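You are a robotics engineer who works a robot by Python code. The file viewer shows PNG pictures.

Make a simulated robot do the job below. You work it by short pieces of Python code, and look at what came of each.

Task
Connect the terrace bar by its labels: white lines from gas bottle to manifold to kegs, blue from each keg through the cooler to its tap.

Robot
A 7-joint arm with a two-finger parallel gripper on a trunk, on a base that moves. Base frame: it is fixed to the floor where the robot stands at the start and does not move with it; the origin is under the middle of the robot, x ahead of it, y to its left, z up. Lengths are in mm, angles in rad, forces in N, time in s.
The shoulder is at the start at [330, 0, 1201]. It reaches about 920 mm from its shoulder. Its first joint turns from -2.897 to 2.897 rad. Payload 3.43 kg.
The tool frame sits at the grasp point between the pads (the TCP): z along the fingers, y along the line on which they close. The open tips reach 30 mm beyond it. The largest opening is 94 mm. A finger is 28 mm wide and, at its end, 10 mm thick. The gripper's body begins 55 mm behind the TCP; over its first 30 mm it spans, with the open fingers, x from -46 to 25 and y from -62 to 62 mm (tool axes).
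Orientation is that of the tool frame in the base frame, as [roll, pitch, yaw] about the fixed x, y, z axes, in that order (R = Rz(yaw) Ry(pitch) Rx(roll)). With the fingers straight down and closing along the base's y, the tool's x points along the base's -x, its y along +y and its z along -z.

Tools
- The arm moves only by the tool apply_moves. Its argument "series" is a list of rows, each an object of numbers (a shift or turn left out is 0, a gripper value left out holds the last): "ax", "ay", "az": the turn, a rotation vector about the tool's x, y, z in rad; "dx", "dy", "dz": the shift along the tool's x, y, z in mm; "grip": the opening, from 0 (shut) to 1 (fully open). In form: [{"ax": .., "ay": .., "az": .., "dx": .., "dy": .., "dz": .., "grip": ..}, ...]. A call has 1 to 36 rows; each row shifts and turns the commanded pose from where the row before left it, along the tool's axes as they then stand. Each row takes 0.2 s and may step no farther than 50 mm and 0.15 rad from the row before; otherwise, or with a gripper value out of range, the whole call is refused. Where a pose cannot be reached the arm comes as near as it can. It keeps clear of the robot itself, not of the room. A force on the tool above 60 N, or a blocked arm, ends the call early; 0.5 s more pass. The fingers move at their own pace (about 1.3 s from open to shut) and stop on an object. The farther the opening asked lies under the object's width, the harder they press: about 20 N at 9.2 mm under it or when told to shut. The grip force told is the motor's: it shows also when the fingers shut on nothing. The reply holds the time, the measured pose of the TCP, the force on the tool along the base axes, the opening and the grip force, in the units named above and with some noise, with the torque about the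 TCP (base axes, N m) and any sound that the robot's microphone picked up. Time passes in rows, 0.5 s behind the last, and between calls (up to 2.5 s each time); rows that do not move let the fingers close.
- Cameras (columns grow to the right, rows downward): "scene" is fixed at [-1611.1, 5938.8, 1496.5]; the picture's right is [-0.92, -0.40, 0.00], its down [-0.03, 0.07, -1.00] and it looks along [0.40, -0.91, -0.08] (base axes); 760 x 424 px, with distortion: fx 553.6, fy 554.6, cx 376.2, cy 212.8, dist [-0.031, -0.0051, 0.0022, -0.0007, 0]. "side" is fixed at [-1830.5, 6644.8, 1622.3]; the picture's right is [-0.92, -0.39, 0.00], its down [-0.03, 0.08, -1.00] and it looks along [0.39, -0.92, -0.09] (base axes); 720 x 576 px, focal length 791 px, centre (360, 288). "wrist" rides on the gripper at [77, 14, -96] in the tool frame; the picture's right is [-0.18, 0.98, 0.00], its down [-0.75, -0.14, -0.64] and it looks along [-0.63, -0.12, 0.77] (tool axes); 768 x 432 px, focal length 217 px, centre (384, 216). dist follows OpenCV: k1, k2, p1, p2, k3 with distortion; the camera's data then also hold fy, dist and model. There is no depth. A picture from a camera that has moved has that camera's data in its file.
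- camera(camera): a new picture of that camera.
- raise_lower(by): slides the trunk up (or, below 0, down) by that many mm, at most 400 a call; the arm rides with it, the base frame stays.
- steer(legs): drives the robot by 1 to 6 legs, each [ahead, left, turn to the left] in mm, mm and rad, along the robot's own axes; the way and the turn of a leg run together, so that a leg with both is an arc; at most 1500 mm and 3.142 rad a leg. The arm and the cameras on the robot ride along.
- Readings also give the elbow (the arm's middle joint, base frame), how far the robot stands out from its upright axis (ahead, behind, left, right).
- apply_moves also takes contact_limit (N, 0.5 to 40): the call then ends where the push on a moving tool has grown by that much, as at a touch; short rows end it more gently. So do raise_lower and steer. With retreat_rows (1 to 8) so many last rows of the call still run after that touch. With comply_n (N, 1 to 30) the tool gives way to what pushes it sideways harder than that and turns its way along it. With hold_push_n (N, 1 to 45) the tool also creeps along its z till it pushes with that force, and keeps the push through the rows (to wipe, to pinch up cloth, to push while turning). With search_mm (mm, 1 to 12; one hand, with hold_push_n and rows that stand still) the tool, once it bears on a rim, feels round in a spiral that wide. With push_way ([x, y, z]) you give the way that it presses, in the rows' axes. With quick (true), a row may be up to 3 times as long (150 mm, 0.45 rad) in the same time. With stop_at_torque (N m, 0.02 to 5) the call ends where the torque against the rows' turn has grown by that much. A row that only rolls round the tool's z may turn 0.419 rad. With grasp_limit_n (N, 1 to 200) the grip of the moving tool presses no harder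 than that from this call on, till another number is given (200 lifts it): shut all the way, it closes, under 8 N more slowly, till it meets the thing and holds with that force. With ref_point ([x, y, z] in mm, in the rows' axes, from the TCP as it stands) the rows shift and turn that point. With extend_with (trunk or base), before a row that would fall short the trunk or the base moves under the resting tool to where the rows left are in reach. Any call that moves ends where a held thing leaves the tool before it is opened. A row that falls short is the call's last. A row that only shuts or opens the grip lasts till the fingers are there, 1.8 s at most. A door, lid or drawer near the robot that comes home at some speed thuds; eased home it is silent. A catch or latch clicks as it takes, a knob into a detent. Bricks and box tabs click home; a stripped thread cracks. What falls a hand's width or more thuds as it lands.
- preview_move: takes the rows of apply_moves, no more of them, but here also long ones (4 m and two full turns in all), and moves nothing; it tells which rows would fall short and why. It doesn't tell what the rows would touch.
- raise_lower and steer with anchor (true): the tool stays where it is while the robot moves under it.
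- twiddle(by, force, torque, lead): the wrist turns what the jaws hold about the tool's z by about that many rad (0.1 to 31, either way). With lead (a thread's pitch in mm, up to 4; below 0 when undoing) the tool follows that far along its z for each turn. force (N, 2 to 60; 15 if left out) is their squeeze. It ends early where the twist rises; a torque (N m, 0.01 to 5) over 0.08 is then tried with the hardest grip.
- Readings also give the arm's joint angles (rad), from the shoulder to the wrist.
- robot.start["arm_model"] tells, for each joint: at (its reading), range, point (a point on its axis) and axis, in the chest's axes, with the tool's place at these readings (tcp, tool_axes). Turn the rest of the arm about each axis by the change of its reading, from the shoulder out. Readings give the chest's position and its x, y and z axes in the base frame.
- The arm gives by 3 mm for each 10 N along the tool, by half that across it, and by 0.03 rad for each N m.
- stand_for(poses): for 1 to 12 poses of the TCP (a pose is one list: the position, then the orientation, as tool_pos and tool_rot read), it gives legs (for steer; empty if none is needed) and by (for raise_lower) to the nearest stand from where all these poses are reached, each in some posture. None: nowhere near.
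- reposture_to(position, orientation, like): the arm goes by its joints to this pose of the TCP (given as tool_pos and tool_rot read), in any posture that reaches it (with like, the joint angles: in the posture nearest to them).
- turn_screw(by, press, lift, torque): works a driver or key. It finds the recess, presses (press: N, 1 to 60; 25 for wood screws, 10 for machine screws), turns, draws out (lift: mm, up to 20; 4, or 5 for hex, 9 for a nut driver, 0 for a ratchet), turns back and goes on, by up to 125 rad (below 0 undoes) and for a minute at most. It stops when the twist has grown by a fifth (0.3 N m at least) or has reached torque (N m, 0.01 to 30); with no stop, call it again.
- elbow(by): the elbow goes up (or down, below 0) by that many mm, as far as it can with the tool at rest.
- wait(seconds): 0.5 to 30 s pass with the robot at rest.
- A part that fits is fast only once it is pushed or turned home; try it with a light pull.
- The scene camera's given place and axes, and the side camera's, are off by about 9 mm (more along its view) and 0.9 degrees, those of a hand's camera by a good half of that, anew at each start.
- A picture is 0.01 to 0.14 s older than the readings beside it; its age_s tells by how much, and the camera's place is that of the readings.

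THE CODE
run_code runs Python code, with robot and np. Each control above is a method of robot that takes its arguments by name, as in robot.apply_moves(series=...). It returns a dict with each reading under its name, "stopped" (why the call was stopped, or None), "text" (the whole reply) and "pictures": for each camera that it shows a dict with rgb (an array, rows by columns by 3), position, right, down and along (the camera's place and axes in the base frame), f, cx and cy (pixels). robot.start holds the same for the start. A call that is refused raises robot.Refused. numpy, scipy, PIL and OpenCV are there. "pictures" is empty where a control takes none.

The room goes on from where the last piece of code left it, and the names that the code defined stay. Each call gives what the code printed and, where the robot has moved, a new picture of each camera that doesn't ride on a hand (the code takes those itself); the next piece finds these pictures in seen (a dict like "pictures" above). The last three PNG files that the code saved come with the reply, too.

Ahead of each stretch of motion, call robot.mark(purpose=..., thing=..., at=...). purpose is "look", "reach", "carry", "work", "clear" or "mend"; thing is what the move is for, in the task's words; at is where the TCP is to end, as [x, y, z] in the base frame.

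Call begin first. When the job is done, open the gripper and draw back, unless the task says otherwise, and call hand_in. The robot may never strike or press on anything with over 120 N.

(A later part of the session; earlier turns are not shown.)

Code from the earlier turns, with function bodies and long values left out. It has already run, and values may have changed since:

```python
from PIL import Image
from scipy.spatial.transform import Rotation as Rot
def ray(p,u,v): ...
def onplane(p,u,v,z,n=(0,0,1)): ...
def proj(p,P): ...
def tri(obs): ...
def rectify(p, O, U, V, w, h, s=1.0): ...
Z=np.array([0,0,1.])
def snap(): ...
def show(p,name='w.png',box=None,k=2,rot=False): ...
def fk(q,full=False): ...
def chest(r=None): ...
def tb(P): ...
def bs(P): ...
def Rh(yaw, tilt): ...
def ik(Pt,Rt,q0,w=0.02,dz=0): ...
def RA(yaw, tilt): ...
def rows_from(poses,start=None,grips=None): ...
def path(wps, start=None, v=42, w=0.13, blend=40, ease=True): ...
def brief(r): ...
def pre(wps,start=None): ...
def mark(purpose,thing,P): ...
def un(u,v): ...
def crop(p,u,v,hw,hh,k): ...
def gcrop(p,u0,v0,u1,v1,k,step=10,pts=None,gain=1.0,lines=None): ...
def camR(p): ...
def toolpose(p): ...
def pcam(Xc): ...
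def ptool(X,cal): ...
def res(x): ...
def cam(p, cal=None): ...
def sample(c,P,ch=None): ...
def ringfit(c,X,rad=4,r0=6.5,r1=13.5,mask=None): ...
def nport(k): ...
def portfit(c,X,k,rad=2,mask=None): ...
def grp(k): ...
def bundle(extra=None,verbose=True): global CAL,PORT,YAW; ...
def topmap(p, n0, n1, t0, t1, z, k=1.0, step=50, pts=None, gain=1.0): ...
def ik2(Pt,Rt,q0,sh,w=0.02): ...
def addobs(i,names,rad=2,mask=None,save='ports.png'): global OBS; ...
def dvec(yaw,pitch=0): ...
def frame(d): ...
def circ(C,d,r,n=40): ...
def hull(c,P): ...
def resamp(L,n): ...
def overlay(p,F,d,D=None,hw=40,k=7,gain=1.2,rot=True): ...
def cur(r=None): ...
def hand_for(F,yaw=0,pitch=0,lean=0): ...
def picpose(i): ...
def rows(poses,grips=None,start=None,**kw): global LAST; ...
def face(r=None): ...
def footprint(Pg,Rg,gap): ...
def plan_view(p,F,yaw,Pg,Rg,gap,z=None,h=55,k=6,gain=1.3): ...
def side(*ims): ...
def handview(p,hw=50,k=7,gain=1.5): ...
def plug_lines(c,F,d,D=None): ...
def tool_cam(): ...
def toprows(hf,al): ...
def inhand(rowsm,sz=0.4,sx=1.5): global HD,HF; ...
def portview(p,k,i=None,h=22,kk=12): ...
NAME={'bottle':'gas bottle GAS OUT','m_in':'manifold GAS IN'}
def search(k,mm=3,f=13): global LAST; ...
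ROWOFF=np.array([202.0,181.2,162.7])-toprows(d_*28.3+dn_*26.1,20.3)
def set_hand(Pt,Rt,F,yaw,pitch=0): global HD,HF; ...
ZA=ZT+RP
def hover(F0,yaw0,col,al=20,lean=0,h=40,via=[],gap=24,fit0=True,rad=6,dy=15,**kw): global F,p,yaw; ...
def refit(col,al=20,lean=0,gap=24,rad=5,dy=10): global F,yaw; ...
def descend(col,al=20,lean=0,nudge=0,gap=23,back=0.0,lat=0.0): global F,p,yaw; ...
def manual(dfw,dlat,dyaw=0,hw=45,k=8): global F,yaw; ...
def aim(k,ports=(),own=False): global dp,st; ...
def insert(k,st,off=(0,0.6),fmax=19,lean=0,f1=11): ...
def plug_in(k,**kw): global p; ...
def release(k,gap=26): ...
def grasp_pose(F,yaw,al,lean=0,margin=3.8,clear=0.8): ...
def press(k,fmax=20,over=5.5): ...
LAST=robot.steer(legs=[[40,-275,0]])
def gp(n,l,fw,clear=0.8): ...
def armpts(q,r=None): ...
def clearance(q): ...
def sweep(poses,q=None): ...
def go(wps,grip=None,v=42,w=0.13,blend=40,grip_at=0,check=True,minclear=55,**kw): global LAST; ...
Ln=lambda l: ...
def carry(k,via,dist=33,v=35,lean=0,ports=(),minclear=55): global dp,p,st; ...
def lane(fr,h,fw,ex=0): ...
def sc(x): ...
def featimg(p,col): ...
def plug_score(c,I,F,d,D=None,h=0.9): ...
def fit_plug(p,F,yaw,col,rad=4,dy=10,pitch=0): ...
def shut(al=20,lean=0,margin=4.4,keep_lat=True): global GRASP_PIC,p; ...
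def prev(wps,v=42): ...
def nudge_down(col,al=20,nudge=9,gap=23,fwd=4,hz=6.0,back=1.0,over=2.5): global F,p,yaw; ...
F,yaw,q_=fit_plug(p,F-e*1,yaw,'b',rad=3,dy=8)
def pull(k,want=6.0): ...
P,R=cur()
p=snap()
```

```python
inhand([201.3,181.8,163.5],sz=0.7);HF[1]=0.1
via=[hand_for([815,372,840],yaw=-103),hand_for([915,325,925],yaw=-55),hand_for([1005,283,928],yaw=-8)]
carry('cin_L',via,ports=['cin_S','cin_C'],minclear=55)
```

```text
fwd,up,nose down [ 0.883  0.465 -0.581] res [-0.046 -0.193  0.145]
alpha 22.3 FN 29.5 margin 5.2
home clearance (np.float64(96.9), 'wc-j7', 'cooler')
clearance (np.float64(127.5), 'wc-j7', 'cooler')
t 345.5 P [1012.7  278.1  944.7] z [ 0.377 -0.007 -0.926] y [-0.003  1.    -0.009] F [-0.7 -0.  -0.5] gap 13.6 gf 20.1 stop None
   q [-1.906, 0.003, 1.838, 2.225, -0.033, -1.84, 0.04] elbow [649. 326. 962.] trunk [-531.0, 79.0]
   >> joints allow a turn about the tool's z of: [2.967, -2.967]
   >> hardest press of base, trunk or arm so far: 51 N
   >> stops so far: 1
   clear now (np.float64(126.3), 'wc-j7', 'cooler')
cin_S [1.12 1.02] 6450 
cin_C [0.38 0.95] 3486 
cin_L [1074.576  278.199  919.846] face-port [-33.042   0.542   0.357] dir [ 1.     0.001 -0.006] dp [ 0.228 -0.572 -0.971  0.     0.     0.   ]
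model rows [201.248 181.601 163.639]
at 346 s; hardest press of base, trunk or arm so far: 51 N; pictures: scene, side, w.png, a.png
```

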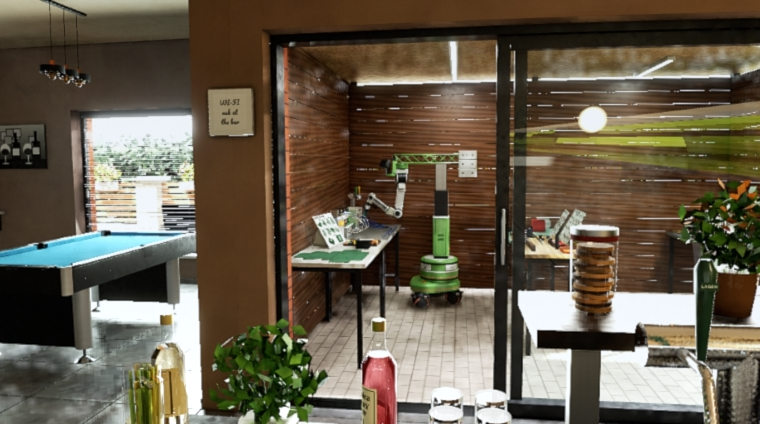

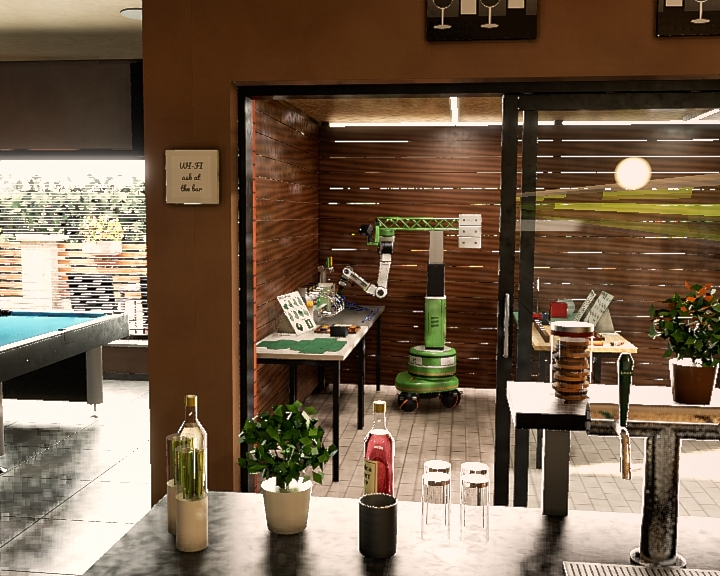

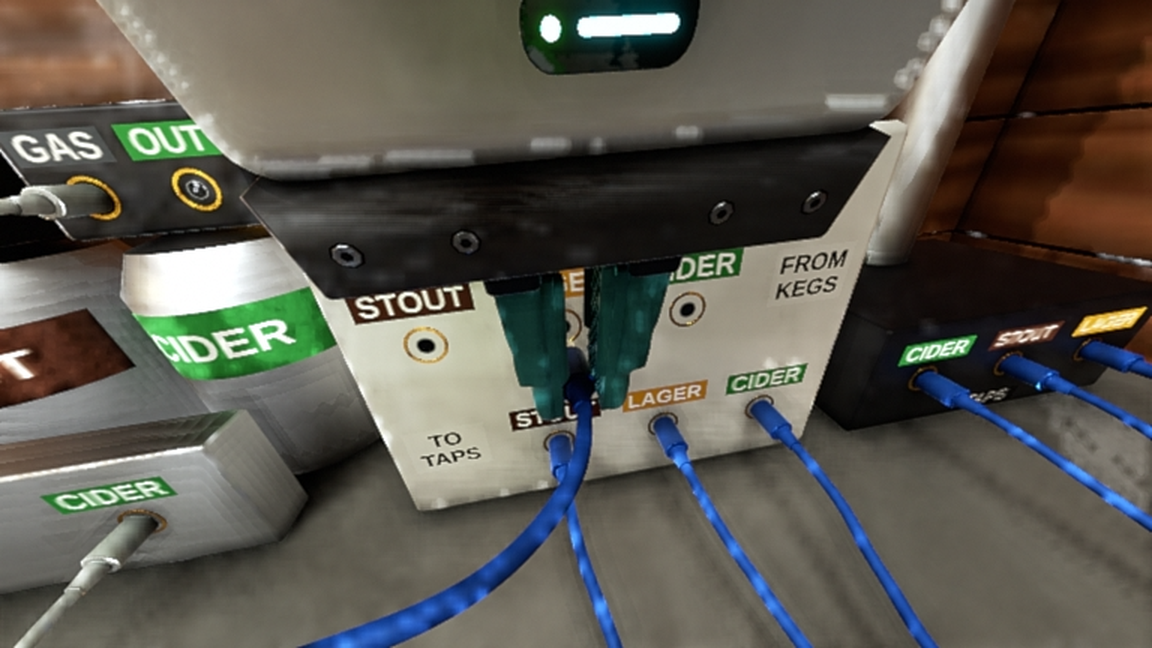

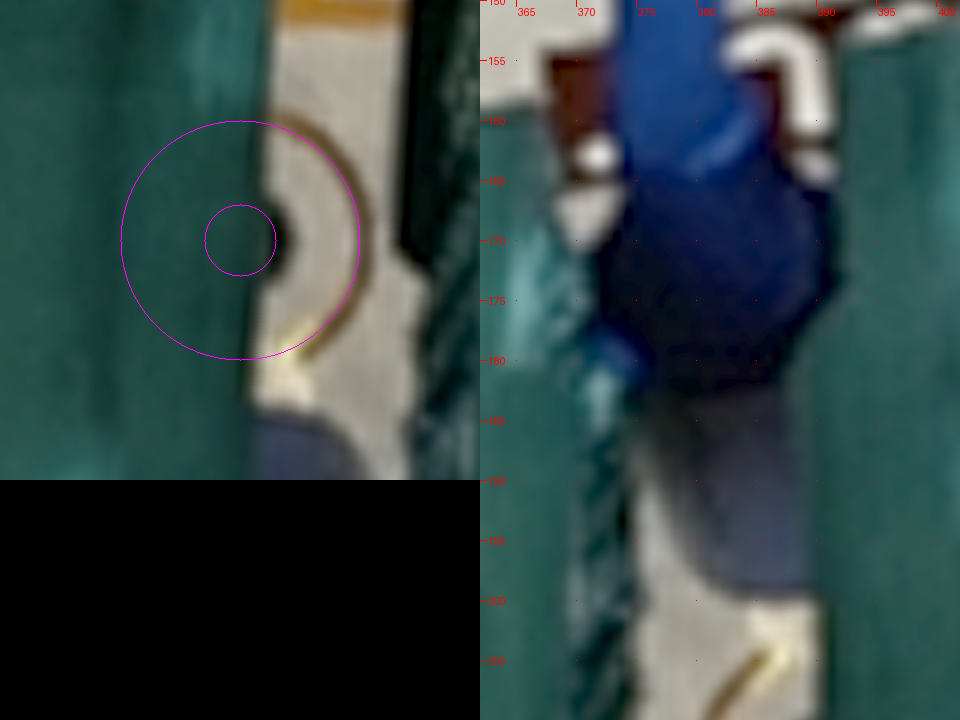

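```python
inhand([200.6,182.1,163.5],sz=0.7);HF[1]=0.1
plug_in('cin_L',off=(-0.2,0.6))
```

```text
fwd,up,nose down [-0.754 -0.041  1.153] res [ 0.166 -0.473  0.321]
alpha 23.5 FN 29.3 margin 4.5
t 350.2 P [1038.4  278.7  945.9] z [ 0.398  0.006 -0.917] y [0.001 1.    0.007] F [-0.9 -0.  -1.1] gap 13.6 gf 19.8 stop stopped in row 12: the force on the tool changed by as much as was asked; the commanded pose now lies on the row's line, as far along as the tool got
   q [-2.009, -0.094, 1.895, 2.176, 0.047, -1.798, 0.143] elbow [664. 298. 970.] trunk [-531.0, 79.0]
   >> joints allow a turn about the tool's z of: [2.793, -4.189]
   >> hardest press of base, trunk or arm so far: 51 N
   >> stops so far: 1
   >> stopped in row 12: the force on the tool changed by as much as was asked; the commanded pose now lies on the row's line, as far along as the tool got
stage 1: face [-6.9  0.7  0.6]
t 352.8 P [1042.7  278.4  946.4] z [ 0.39   0.001 -0.921] y [-0.     1.     0.001] F [-2.   0.2  1. ] gap 13.6 gf 20.5 stop stopped in row 10: the force on the tool changed by as much as was asked; the commanded pose now lies on the row's line, as far along as the tool got
   q [-2.018, -0.129, 1.883, 2.162, 0.068, -1.805, 0.178] elbow [669. 285. 967.] trunk [-531.0, 79.0]
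   >> joints allow a turn about the tool's z of: [2.793, -4.189]
   >> heard: snap
   >> hardest press of base, trunk or arm so far: 51 N
   >> stops so far: 1
   >> stopped in row 10: the force on the tool changed by as much as was asked; the commanded pose now lies on the row's line, as far along as the tool got
stage 2: face [-2.8  0.4  0.9]
t 353.6 P [1043.2  278.   946. ] z [ 0.414  0.008 -0.91 ] y [-0.008  1.     0.005] F [7.9 0.6 0.9] gap 13.6 gf 19.9 stop None
   q [-1.991, -0.093, 1.881, 2.171, 0.047, -1.773, 0.133] elbow [661. 296. 967.] trunk [-531.0, 79.0]
   >> mean force: [7.87, 2.76, 0.38]
   >> joints allow a turn about the tool's z of: [2.793, -4.189]
   >> hardest press of base, trunk or arm so far: 51 N
   >> stops so far: 1
pull 8.3 face [-1.7  0.2  1.3]
OK [-2.405 -0.419  2.029]
at 354 s; hardest press of base, trunk or arm so far: 51 N; pictures: scene, side, b.png
```

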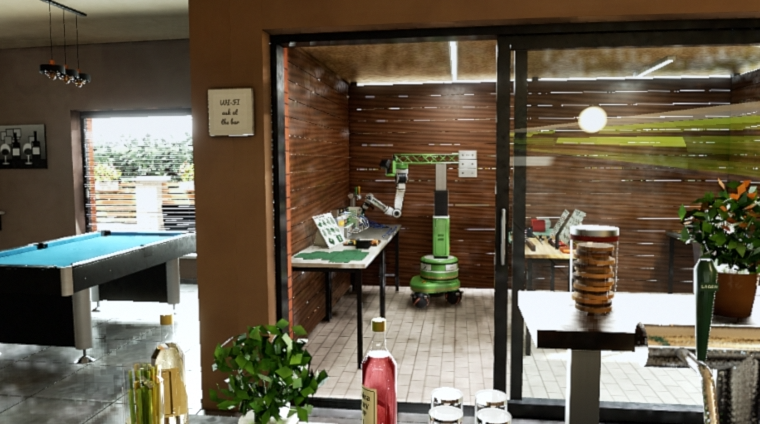

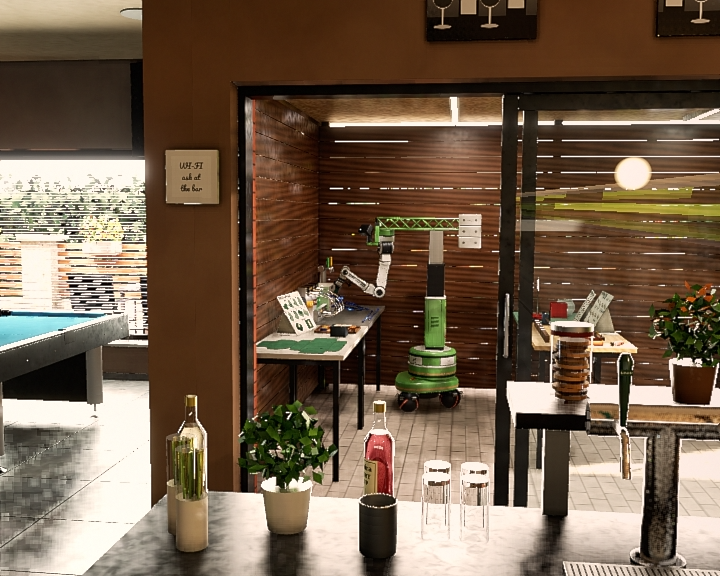

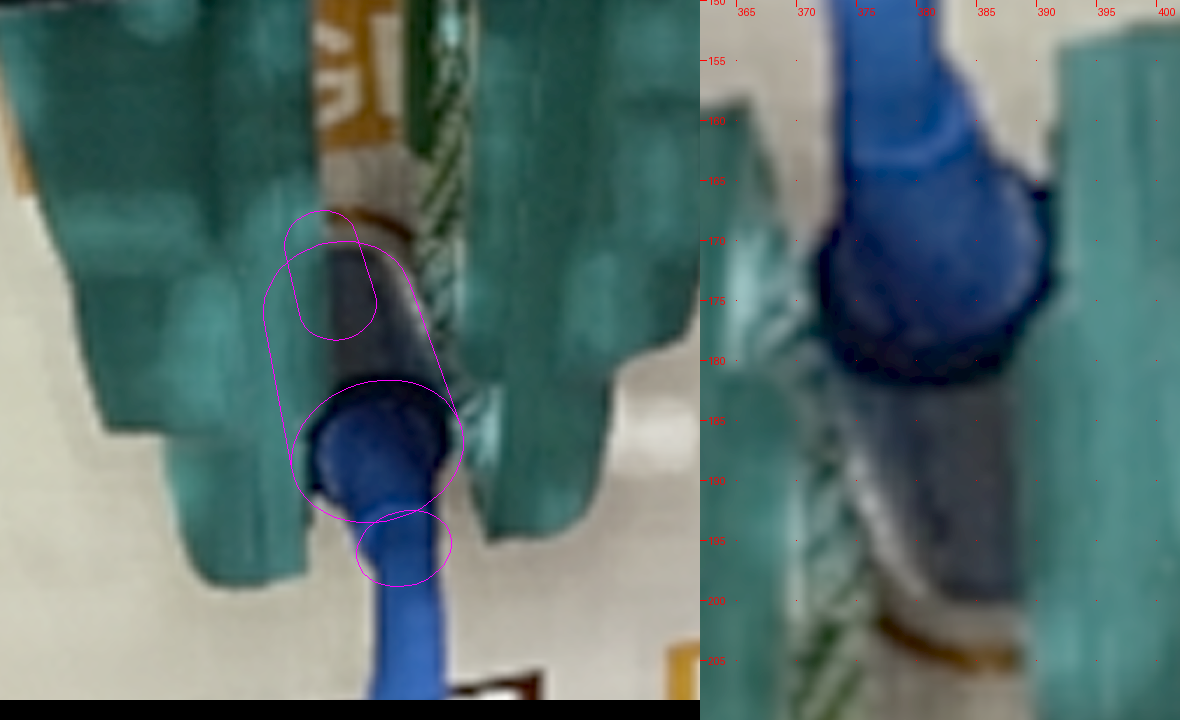

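```python
release('cin_L');P,R=cur()
Pg,Rg=grasp_pose(np.array([734,200,ZA]),-90,23)
via=[(P+[-18,-2,45],R),(np.array([950,225,965]),RA(-20,23)),(np.array([810,210,875]),RA(-72,23))]
print(prev(via+[(Pg+[0,0,40],Rg)]))
mark('reach','blue line plug for STOUT',Pg)
hover((734,200),-90,'b',al=23,gap=22,h=40,fit0=False,minclear=55,via=via)
Image.fromarray(topmap(p,640,1000,-150,300,ZA,k=2.2,gain=1.3)).save('b.png')
```

```text
t 354.5 P [1040.6  277.7  944.4] z [ 0.407  0.005 -0.913] y [-0.004  1.     0.003] F [-1.1 -0.8 -0.1] gap 25.6 gf 0.1 stop None
   q [-1.995, -0.099, 1.88, 2.169, 0.052, -1.782, 0.14] elbow [662. 292. 968.] trunk [-531.0, 79.0]
   >> joints allow a turn about the tool's z of: [2.793, -4.189]
   >> hardest press of base, trunk or arm so far: 51 N
   >> stops so far: 1
((np.float64(112.0), 'wc-j7', 'cooler'), 'every row is in reach')
clearance (np.float64(112.0), 'wc-j7', 'cooler')
t 358.2 P [734.4 230.3 856.5] z [-0.003 -0.391 -0.92 ] y [ 1.    -0.003 -0.002] F [-0.2  0.1  0.7] gap 21.7 gf 0.1 stop None
   q [-1.801, 0.916, 2.543, 2.314, -0.724, -1.189, 0.71] elbow [ 573.  598. 1086.] trunk [-531.0, 79.0]
   >> joints allow a turn about the tool's z of: [3.316, -3.84]
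   >> hardest press of base, trunk or arm so far: 51 N
   >> stops so far: 1
   clear now (np.float64(199.8), 'wc-j7', 'table')
fit [734.364 204.973 788.1  ] -89.7 0.46
at 358 s; hardest press of base, trunk or arm so far: 51 N; pictures: scene, side, w.png, a.png, b.png
```

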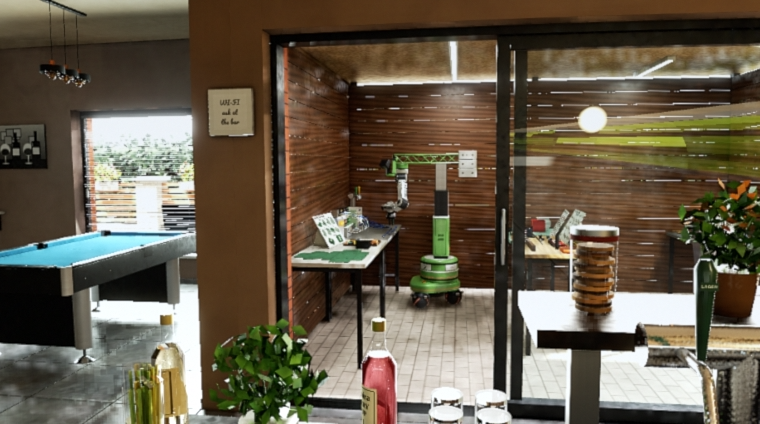

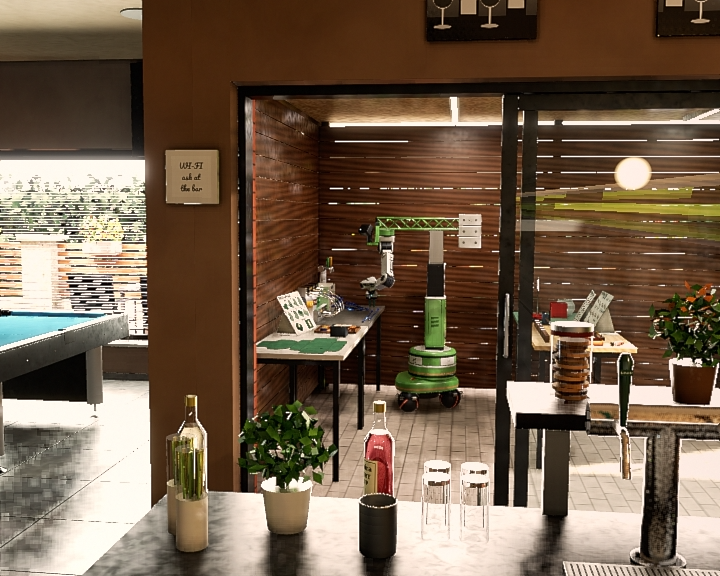

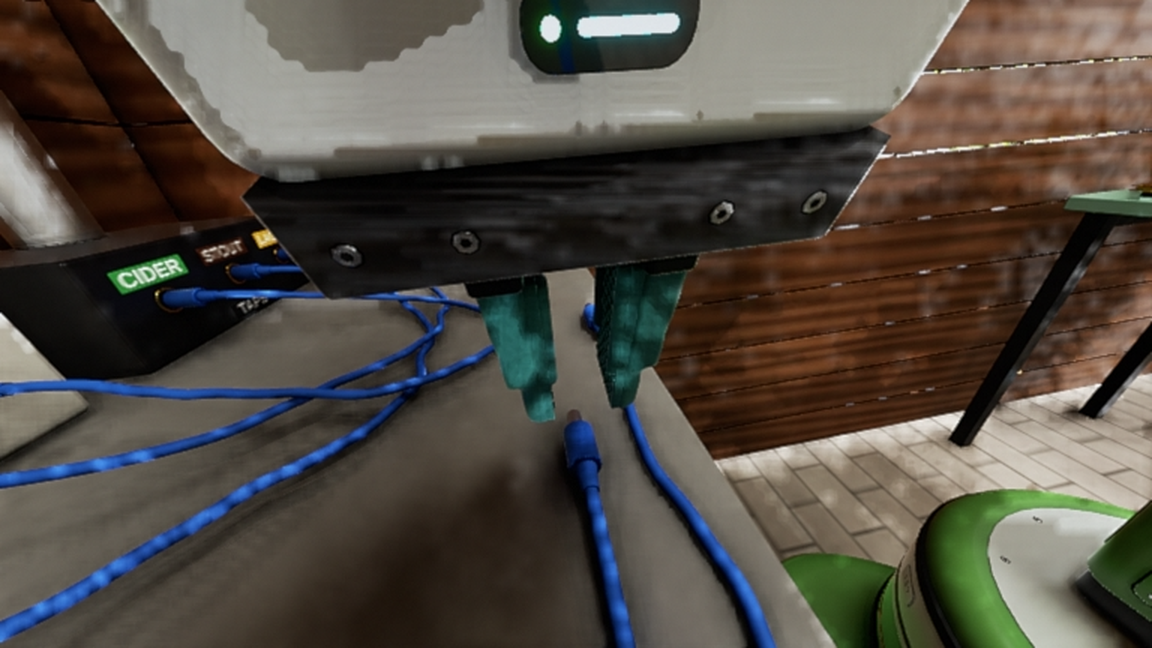

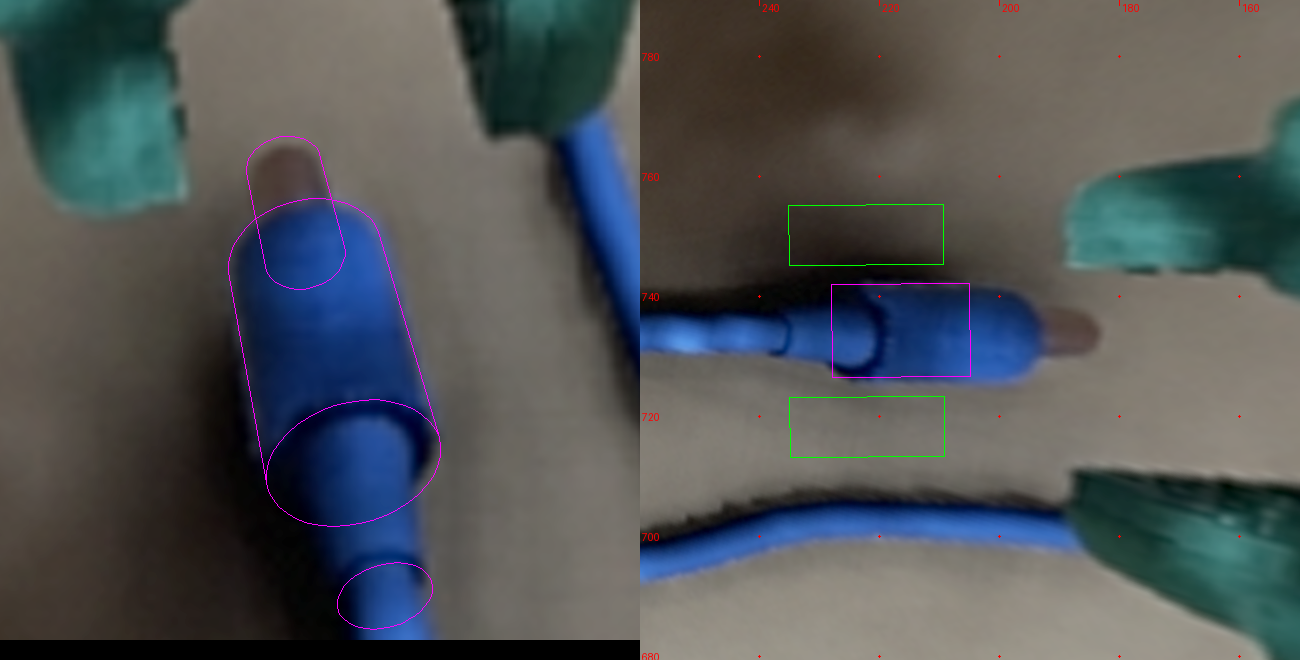

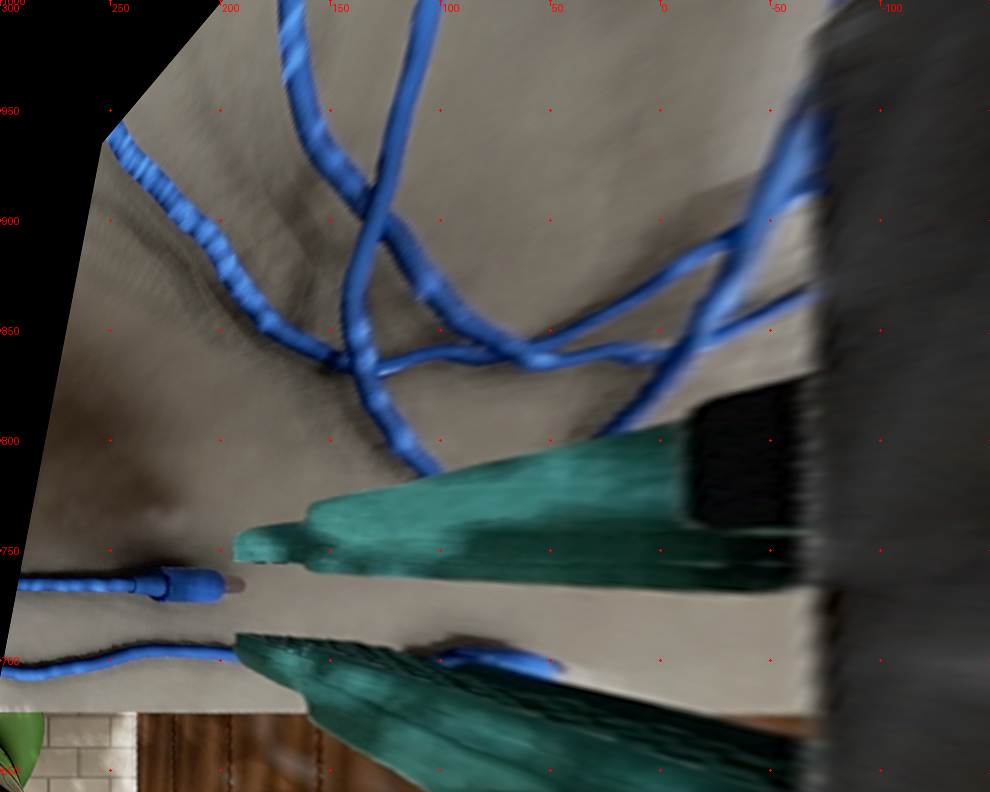

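```python
descend('b',al=23,gap=22)
if not LAST['stopped']: shut(al=23,margin=3.9)
```

```text
t 360.6 P [736.2 230.7 815.9] z [-0.001 -0.398 -0.918] y [ 1.     0.006 -0.004] F [-0.4 -0.2  0.3] gap 21.7 gf 0.0 stop None
   q [-1.47, 1.014, 2.56, 2.192, -0.688, -0.922, 0.447] elbow [ 666.  620. 1114.] trunk [-531.0, 79.0]
   >> joints allow a turn about the tool's z of: [0.0, 0.0]
   >> hardest press of base, trunk or arm so far: 51 N
   >> stops so far: 1
fit [733.922 202.774 788.1  ] -90.1 0.32 moved [ 2.2 -0.5] FN 28.2 FZ 28.4 lat -3.0
shift [ 0.001  0.289 -2.196]
t 360.9 P [736.2 230.7 815.9] z [-0.001 -0.398 -0.918] y [ 1.     0.006 -0.004] F [ 0.1 -0.2  0.4] gap 21.7 gf 0.0 stop None
   q [-1.47, 1.014, 2.56, 2.192, -0.688, -0.922, 0.447] elbow [ 666.  620. 1114.] trunk [-531.0, 79.0]
   >> out of reach, approached as far as the arm can: row 1 (row 1: joint 3 at its end (1 is at the shoulder); short by 4.0 mm and 0.0 rad)
   >> joints allow a turn about the tool's z of: [2.793, -3.491]
   >> hardest press of base, trunk or arm so far: 51 N
   >> stops so far: 1
hand [-15.778  -0.3    35.331] alpha 23.3 FN 28.5 margin 3.7 FZ 26.2
model rows [199.364 179.843 161.807]
at 361 s; hardest press of base, trunk or arm so far: 51 N; pictures: scene, side, b.png, a.png
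```

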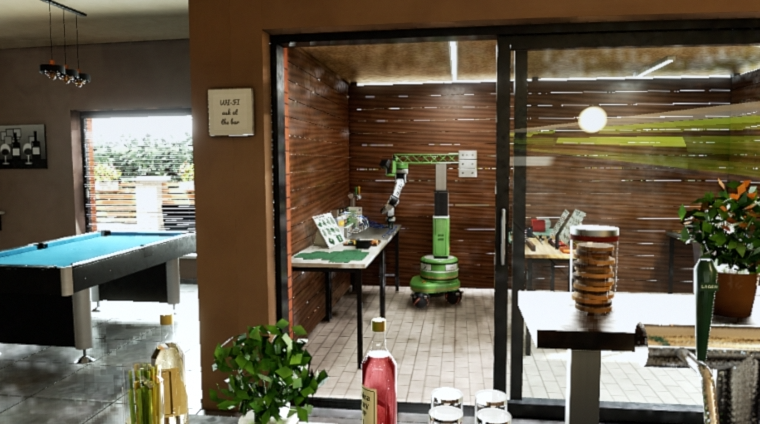

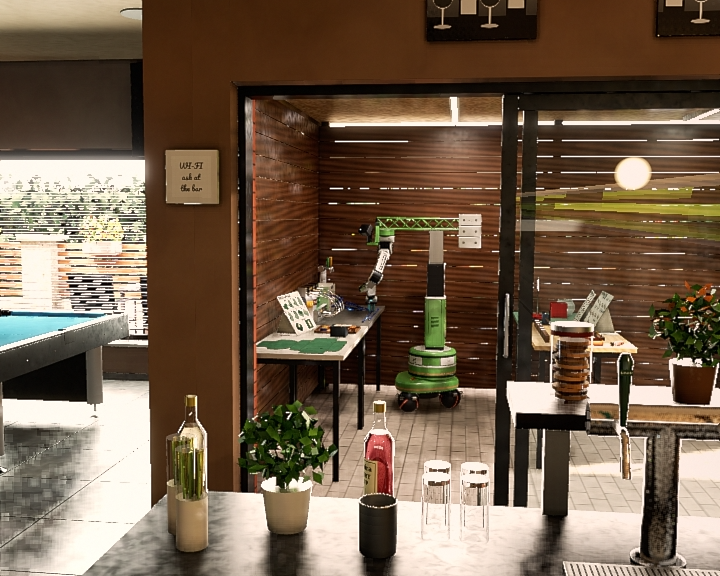

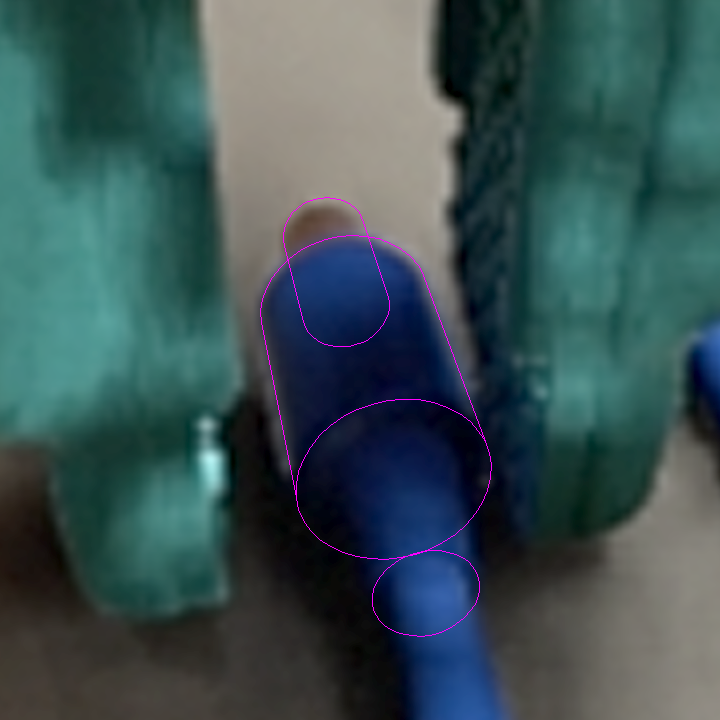

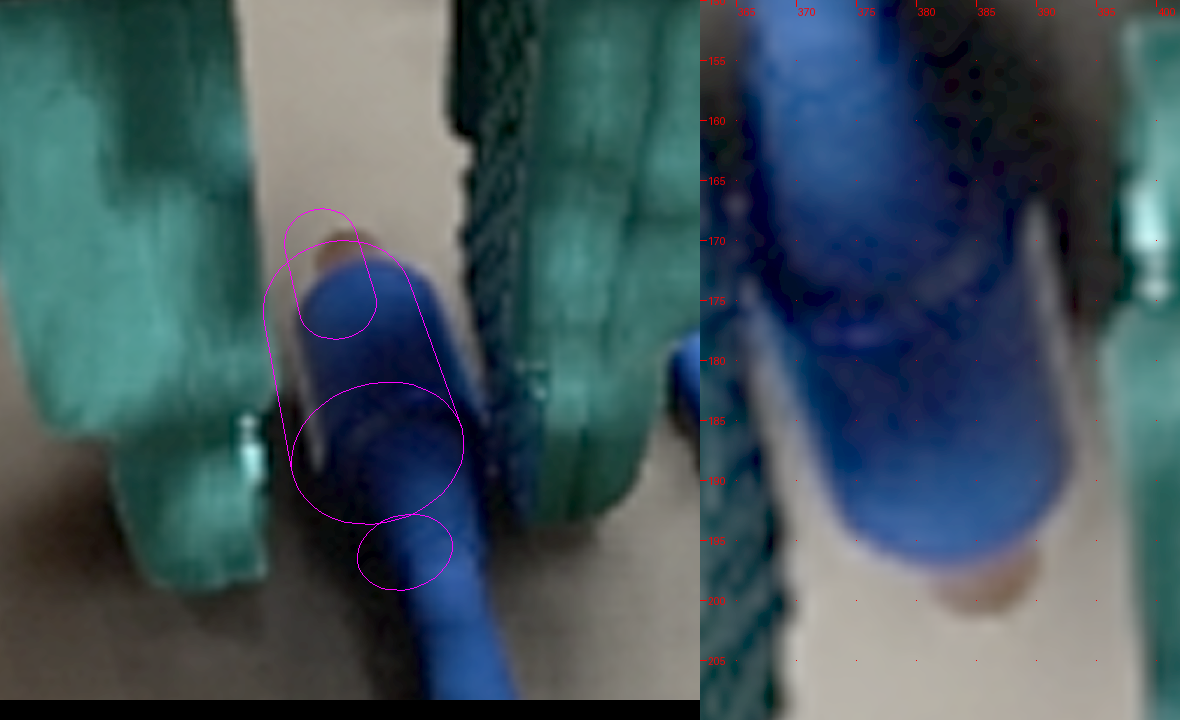

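```python
def nulltrace(q,sgn,steps=14,ds=0.1):
    q=np.array(q,float);P0_,R0_=fk(q);out=[];prevv=None
    def err(q):
        p_,r_=fk(q);return np.r_[(p_-P0_)/100,Rot.from_matrix(r_@R0_.T).as_rotvec()*3]
    for s in range(steps):
        J=np.array([(err(q+1e-4*np.eye(7)[i])-err(q-1e-4*np.eye(7)[i]))/2e-4 for i in range(7)]).T
        v=np.linalg.svd(J)[2][-1]
        if prevv is None: v=v*np.sign(v[0])*sgn
        elif v@prevv<0: v=-v
        prevv=v;q=q+ds*v
        for _ in range(3): q=q-np.linalg.pinv(J)@err(q)
        out.append((np.round(q,2),np.round(armpts(q)['el'])))
    return out
q=LAST['joint angles']
for sg in (1,-1):
    for o in nulltrace(q,sg,steps=12,ds=0.2): print(sg,*o)
```

```text
1 [-1.35  1.06  2.56  2.2  -0.66 -0.87  0.31] [ 704.  620. 1127.]
1 [-1.23  1.11  2.57  2.2  -0.62 -0.82  0.17] [ 741.  616. 1141.]
1 [-1.12  1.15  2.57  2.21 -0.57 -0.78  0.02] [ 775.  607. 1155.]
1 [-1.01  1.19  2.59  2.22 -0.51 -0.75 -0.13] [ 807.  595. 1168.]
1 [-0.91  1.23  2.6   2.24 -0.44 -0.73 -0.29] [ 837.  579. 1180.]
1 [-0.82  1.26  2.62  2.25 -0.37 -0.72 -0.44] [ 863.  560. 1191.]
1 [-0.72  1.29  2.64  2.27 -0.3  -0.72 -0.59] [ 887.  539. 1201.]
1 [-0.63  1.32  2.67  2.28 -0.22 -0.73 -0.75] [ 908.  515. 1210.]
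1 [-0.54  1.34  2.69  2.3  -0.14 -0.74 -0.9 ] [ 926.  489. 1219.]
1 [-0.44  1.37  2.73  2.31 -0.07 -0.77 -1.05] [ 942.  461. 1226.]
1 [-0.35  1.38  2.76  2.33  0.01 -0.8  -1.2 ] [ 955.  430. 1233.]
1 [-0.25  1.4   2.8   2.34  0.08 -0.84 -1.35] [ 965.  397. 1238.]
-1 [-1.6   0.97  2.57  2.19 -0.71 -0.98  0.58] [ 628.  612. 1099.]
-1 [-1.73  0.92  2.58  2.19 -0.72 -1.05  0.7 ] [ 590.  600. 1085.]
-1 [-1.87  0.87  2.6   2.19 -0.72 -1.11  0.82] [ 555.  583. 1073.]
-1 [-2.01  0.83  2.62  2.19 -0.71 -1.18  0.93] [ 523.  561. 1062.]
-1 [-2.16  0.79  2.66  2.19 -0.7  -1.24  1.04] [ 495.  536. 1052.]
-1 [-2.31  0.76  2.7   2.19 -0.68 -1.31  1.15] [ 470.  508. 1044.]
-1 [-2.46  0.74  2.74  2.2  -0.65 -1.37  1.25] [ 450.  478. 1037.]
-1 [-2.61  0.71  2.8   2.2  -0.62 -1.42  1.34] [ 433.  446. 1032.]
-1 [-2.77  0.7   2.85  2.21 -0.59 -1.47  1.44] [ 420.  413. 1029.]
-1 [-2.92  0.69  2.91  2.22 -0.56 -1.52  1.54] [ 411.  380. 1027.]
-1 [-3.08  0.69  2.97  2.22 -0.52 -1.57  1.63] [ 406.  346. 1026.]
-1 [-3.23  0.7   3.02  2.23 -0.48 -1.61  1.73] [ 404.  312. 1027.]
at 361 s; hardest press of base, trunk or arm so far: 51 N; pictures: none, as the robot has not moved
```

```python
LAST=robot.raise_lower(by=-2.3);brief(LAST)
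p=snap();F,yaw,q_=fit_plug(p,F,yaw,'b',rad=2,dy=3)
Pt,Rt=toolpose(p);d,e,_=frame(dvec(yaw));print('fit',F,round(yaw,1),round(q_,2),'FN',round((F-Pt)@d,1),'FZ',round(Pt[2]-F[2],1),'lat',round((F-Pt)@e,1))
if Pt[2]-F[2]<26.9:
    LAST=robot.apply_moves(series=[{'grip':0.0}]);brief(LAST)
    dd=np.cross(Rt[:,1],Z);set_hand(Pt,Rt,F,np.degrees(np.arctan2(dd[1],dd[0])));HF[1]=0.1
    p=snap();GRASP_PIC=p
    Image.fromarray(side(handview(p),gcrop(p,362,150,402,210,12,5,gain=2.0))).save('a.png')
    print('model rows',toprows(HF,np.degrees(np.arctan2(HD[2],-HD[0])))+ROWOFF)
```

```text
t 361.4 P [737.4 231.1 813.5] z [-0.001 -0.398 -0.918] y [ 1.     0.006 -0.004] F [ 0.6 -0.5 -0.4] gap 21.7 gf 0.0 stop None
   q [-1.47, 1.012, 2.562, 2.185, -0.686, -0.916, 0.449] elbow [ 666.  619. 1111.] trunk [-528.0, 82.0]
   >> hardest press of base, trunk or arm so far: 51 N
   >> stops so far: 1
fit [734.02  201.728 788.1  ] -90.0 0.32 FN 28.0 FZ 25.7 lat -3.0
t 362.4 P [737.4 231.2 813.2] z [-0.001 -0.398 -0.918] y [ 1.     0.006 -0.004] F [ 0.2 -0.5  0.3] gap 14.9 gf 20.4 stop None
   q [-1.468, 1.012, 2.562, 2.183, -0.688, -0.916, 0.45] elbow [ 666.  619. 1111.] trunk [-528.0, 82.0]
   >> mean force: [0.11, -0.03, 0.02]
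   >> joints allow a turn about the tool's z of: [2.793, -3.491]
   >> hardest press of base, trunk or arm so far: 51 N
   >> stops so far: 1
hand [-15.529  -0.3    34.648] alpha 23.3 FN 28.0 margin 3.2 FZ 25.7
model rows [199.654 180.045 161.907]
at 362 s; hardest press of base, trunk or arm so far: 51 N; pictures: scene, side, a.png
```

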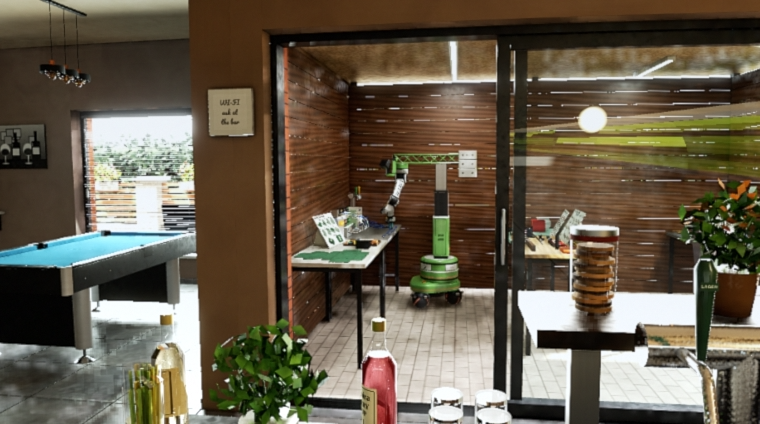

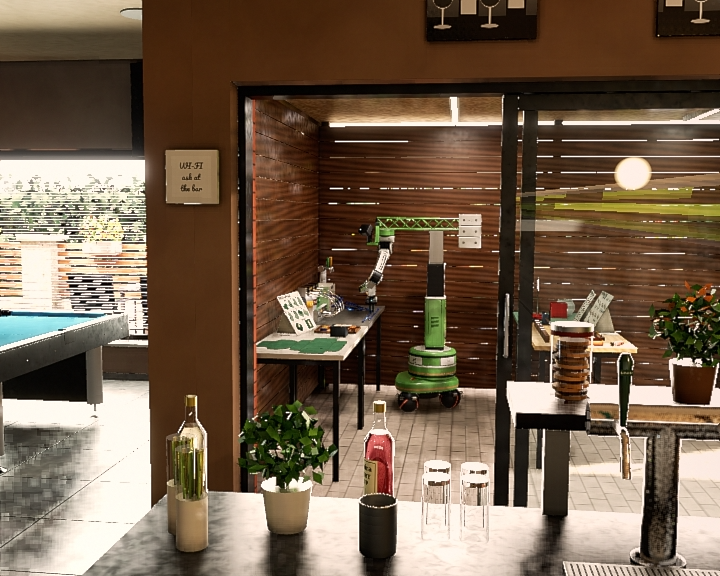

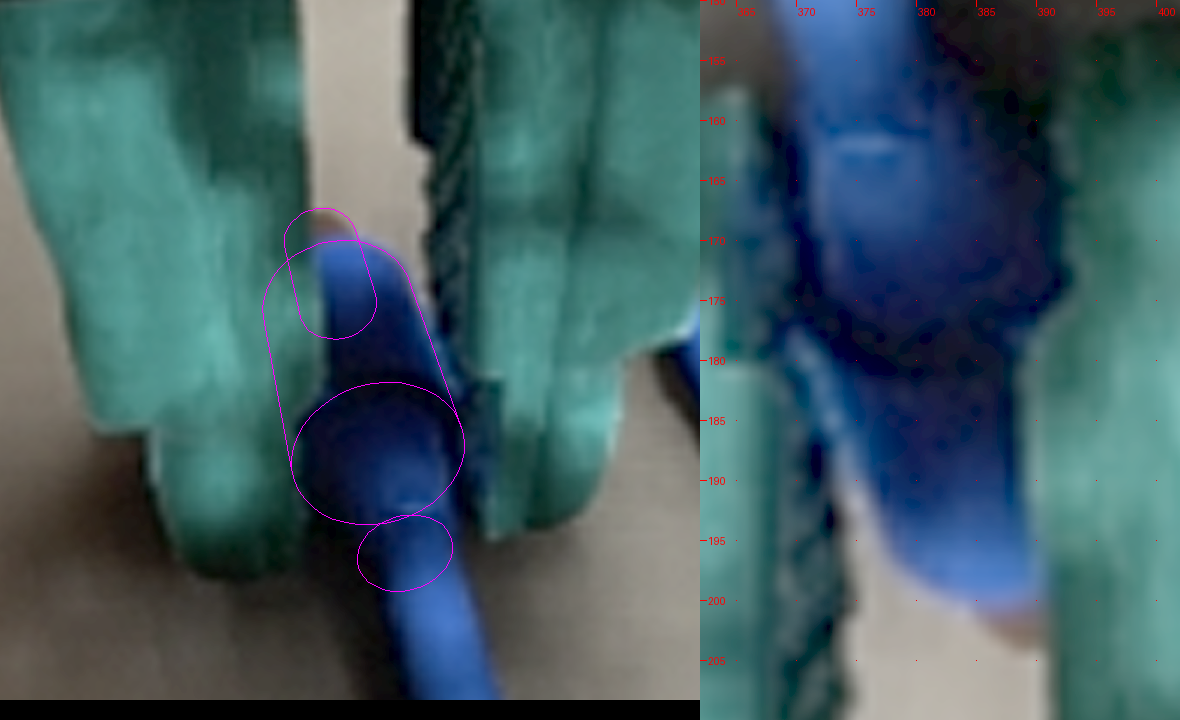

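```python
inhand([200.2,180.7,161.8],sz=0.7);HF[1]=0.1
mark('carry','blue line to '+NAME['cin_S'],hand_for(PORT['cin_S']-[33,0,0])[0])
LAST=robot.raise_lower(by=78);brief(LAST)
via=[hand_for([800,225,905],yaw=-70),hand_for([905,310,958],yaw=-25),hand_for([1022,352,958],yaw=0)]
print(prev(via+[hand_for(PORT['cin_S']-[33,0,0])],v=35))
carry('cin_S',via,ports=['cin_C'],minclear=55)
```

```text
fwd,up,nose down [ 0.316  0.35  -0.712] res [ 0.04  -0.378  0.27 ]
alpha 22.6 FN 28.0 margin 3.5
t 364.0 P [737.4 230.9 891.2] z [-0.001 -0.398 -0.918] y [ 1.     0.006 -0.004] F [0.1 0.8 0.1] gap 14.9 gf 20.1 stop None
   q [-1.468, 1.016, 2.559, 2.192, -0.688, -0.922, 0.445] elbow [ 667.  621. 1188.] trunk [-606.0, 4.0]
   >> hardest press of base, trunk or arm so far: 51 N
   >> stops so far: 1
((np.float64(126.4), 'wc-j7', 'cooler'), 'every row is in reach')
home clearance (np.float64(95.9), 'wc-j7', 'cooler')
clearance (np.float64(126.4), 'wc-j7', 'cooler')
t 367.7 P [1013.3  352.5  948. ] z [ 0.388 -0.003 -0.922] y [ 0.006  1.    -0.001] F [-1.   0.4 -0.4] gap 14.7 gf 20.0 stop None
   q [-1.618, 0.539, 1.777, 2.002, -0.412, -1.461, -0.344] elbow [ 641.  509. 1089.] trunk [-606.0, 4.0]
   >> joints allow a turn about the tool's z of: [3.142, -3.142]
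   >> hardest press of base, trunk or arm so far: 51 N
   >> stops so far: 1
   clear now (np.float64(128.5), 'wc-j7', 'cooler')
cin_C [ 0.38 -0.04] 3183 
cin_S [1074.622  353.15   919.842] face-port [-33.467  -0.411   1.566] dir [ 1.    -0.005  0.001] dp [-0.099 -0.145  0.077  0.    -0.     0.   ]
model rows [200.238 180.322 162.071]
at 368 s; hardest press of base, trunk or arm so far: 51 N; pictures: scene, side, w.png, a.png
```

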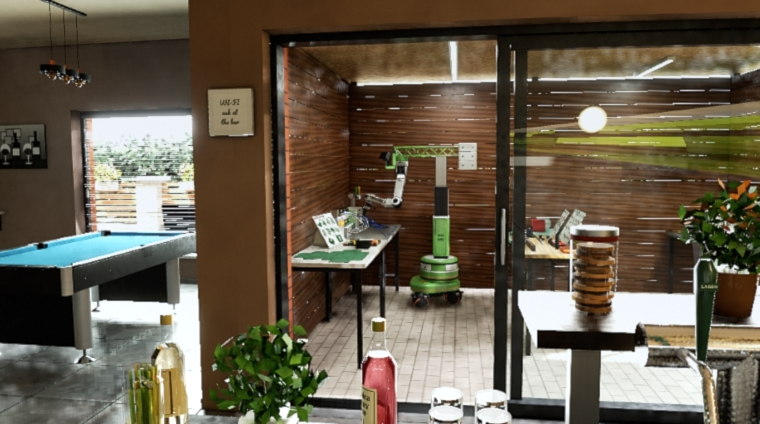

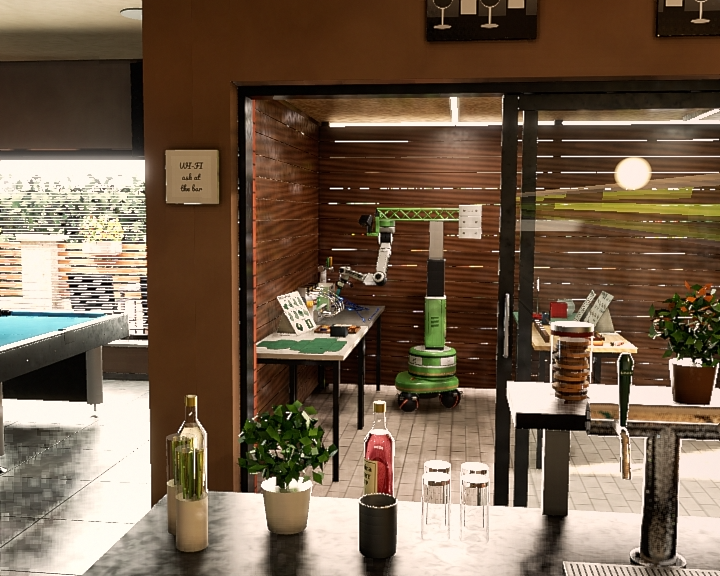

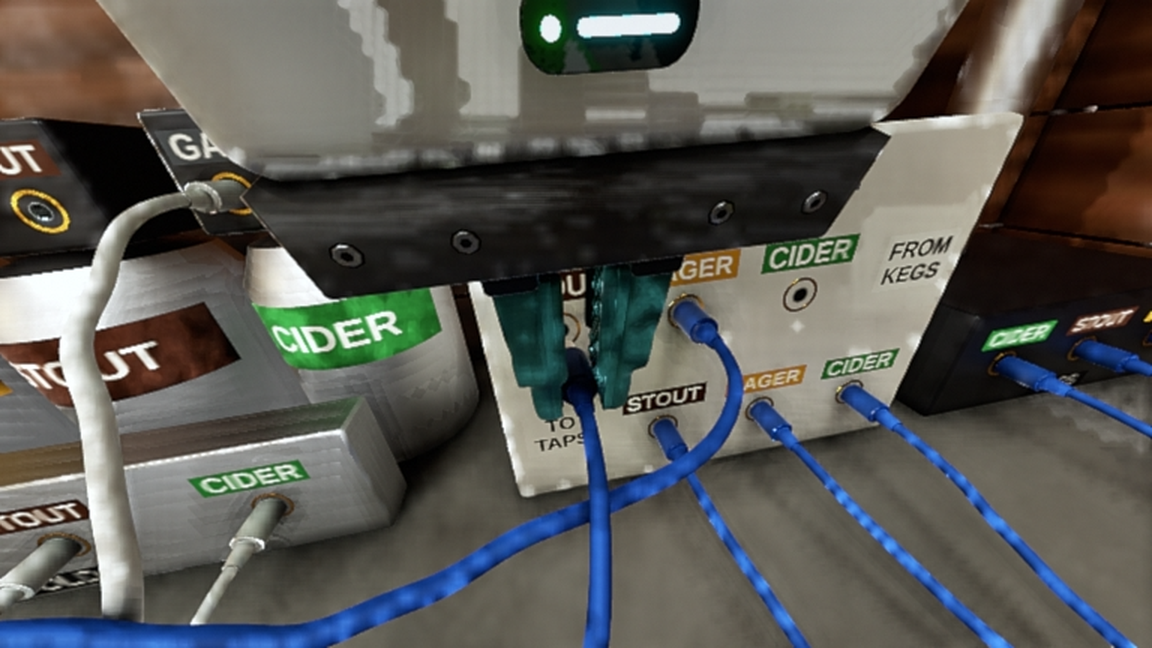

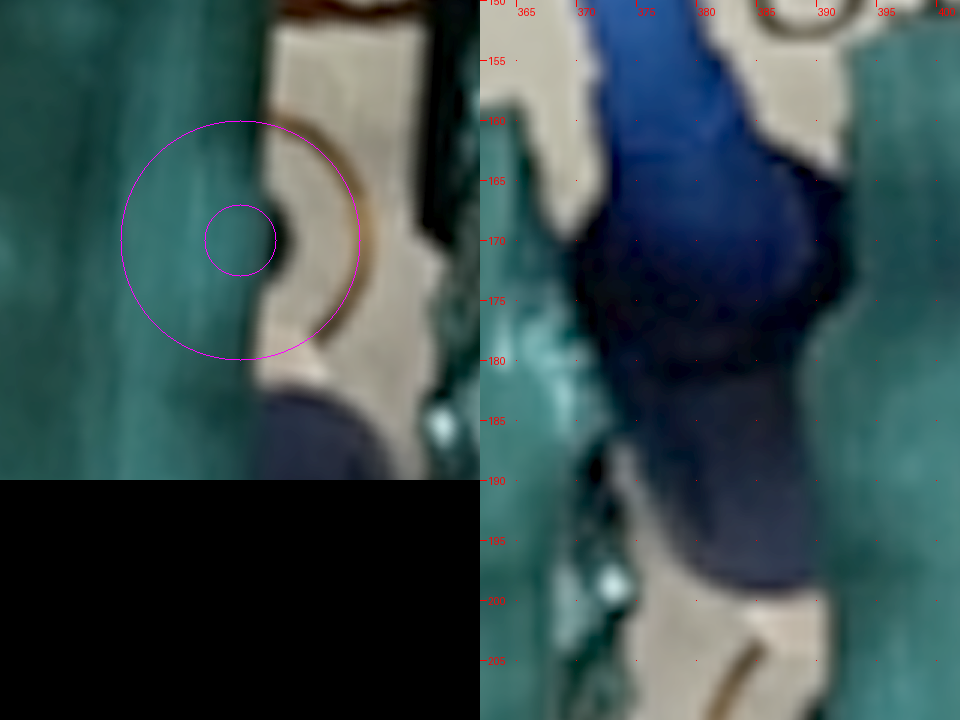

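```python
inhand([199.8,181.0,161.8],sz=0.7);HF[1]=0.1
plug_in('cin_S',off=(-0.1,0.5))
```

```text
fwd,up,nose down [-0.626  0.098  0.774] res [ 0.178 -0.61   0.42 ]
alpha 23.3 FN 27.7 margin 2.9
t 370.5 P [1041.5  352.   945.1] z [ 0.389  0.001 -0.921] y [-0.002  1.     0.001] F [-7.9  0.1  0.4] gap 14.7 gf 19.3 stop None
   q [-1.491, 0.511, 1.642, 1.918, -0.405, -1.457, -0.316] elbow [ 664.  502. 1086.] trunk [-606.0, 4.0]
   >> joints allow a turn about the tool's z of: [4.887, -3.142]
   >> hardest press of base, trunk or arm so far: 51 N
   >> stops so far: 1
stage 1: face [-5.7 -1.  -0.2]
t 372.1 P [1047.7  352.2  945.4] z [ 0.381  0.003 -0.925] y [-0.003  1.     0.001] F [-17.5   2.8   1.4] gap 14.9 gf 20.4 stop None
   q [-1.449, 0.51, 1.604, 1.897, -0.405, -1.468, -0.314] elbow [ 672.  495. 1089.] trunk [-606.0, 4.0]
   >> joints allow a turn about the tool's z of: [4.887, -4.538]
   >> heard: snap
   >> hardest press of base, trunk or arm so far: 51 N
   >> stops so far: 1
stage 2: face [ 0.4 -0.7 -0.1]
t 373.0 P [1046.7  352.2  945.3] z [ 0.406  0.    -0.914] y [-0.001  1.    -0.001] F [ 8.1 -0.3 -0.4] gap 14.7 gf 20.1 stop None
   q [-1.487, 0.508, 1.637, 1.911, -0.396, -1.438, -0.314] elbow [ 668.  497. 1085.] trunk [-606.0, 4.0]
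   >> mean force: [7.47, 1.33, 0.17]
   >> joints allow a turn about the tool's z of: [4.887, -3.142]
   >> hardest press of base, trunk or arm so far: 51 N
   >> stops so far: 1
pull 7.6 face [ 0.  -0.8  0.5]
OK [0.449 0.301 0.847]
at 373 s; hardest press of base, trunk or arm so far: 51 N; pictures: scene, side, b.png
```

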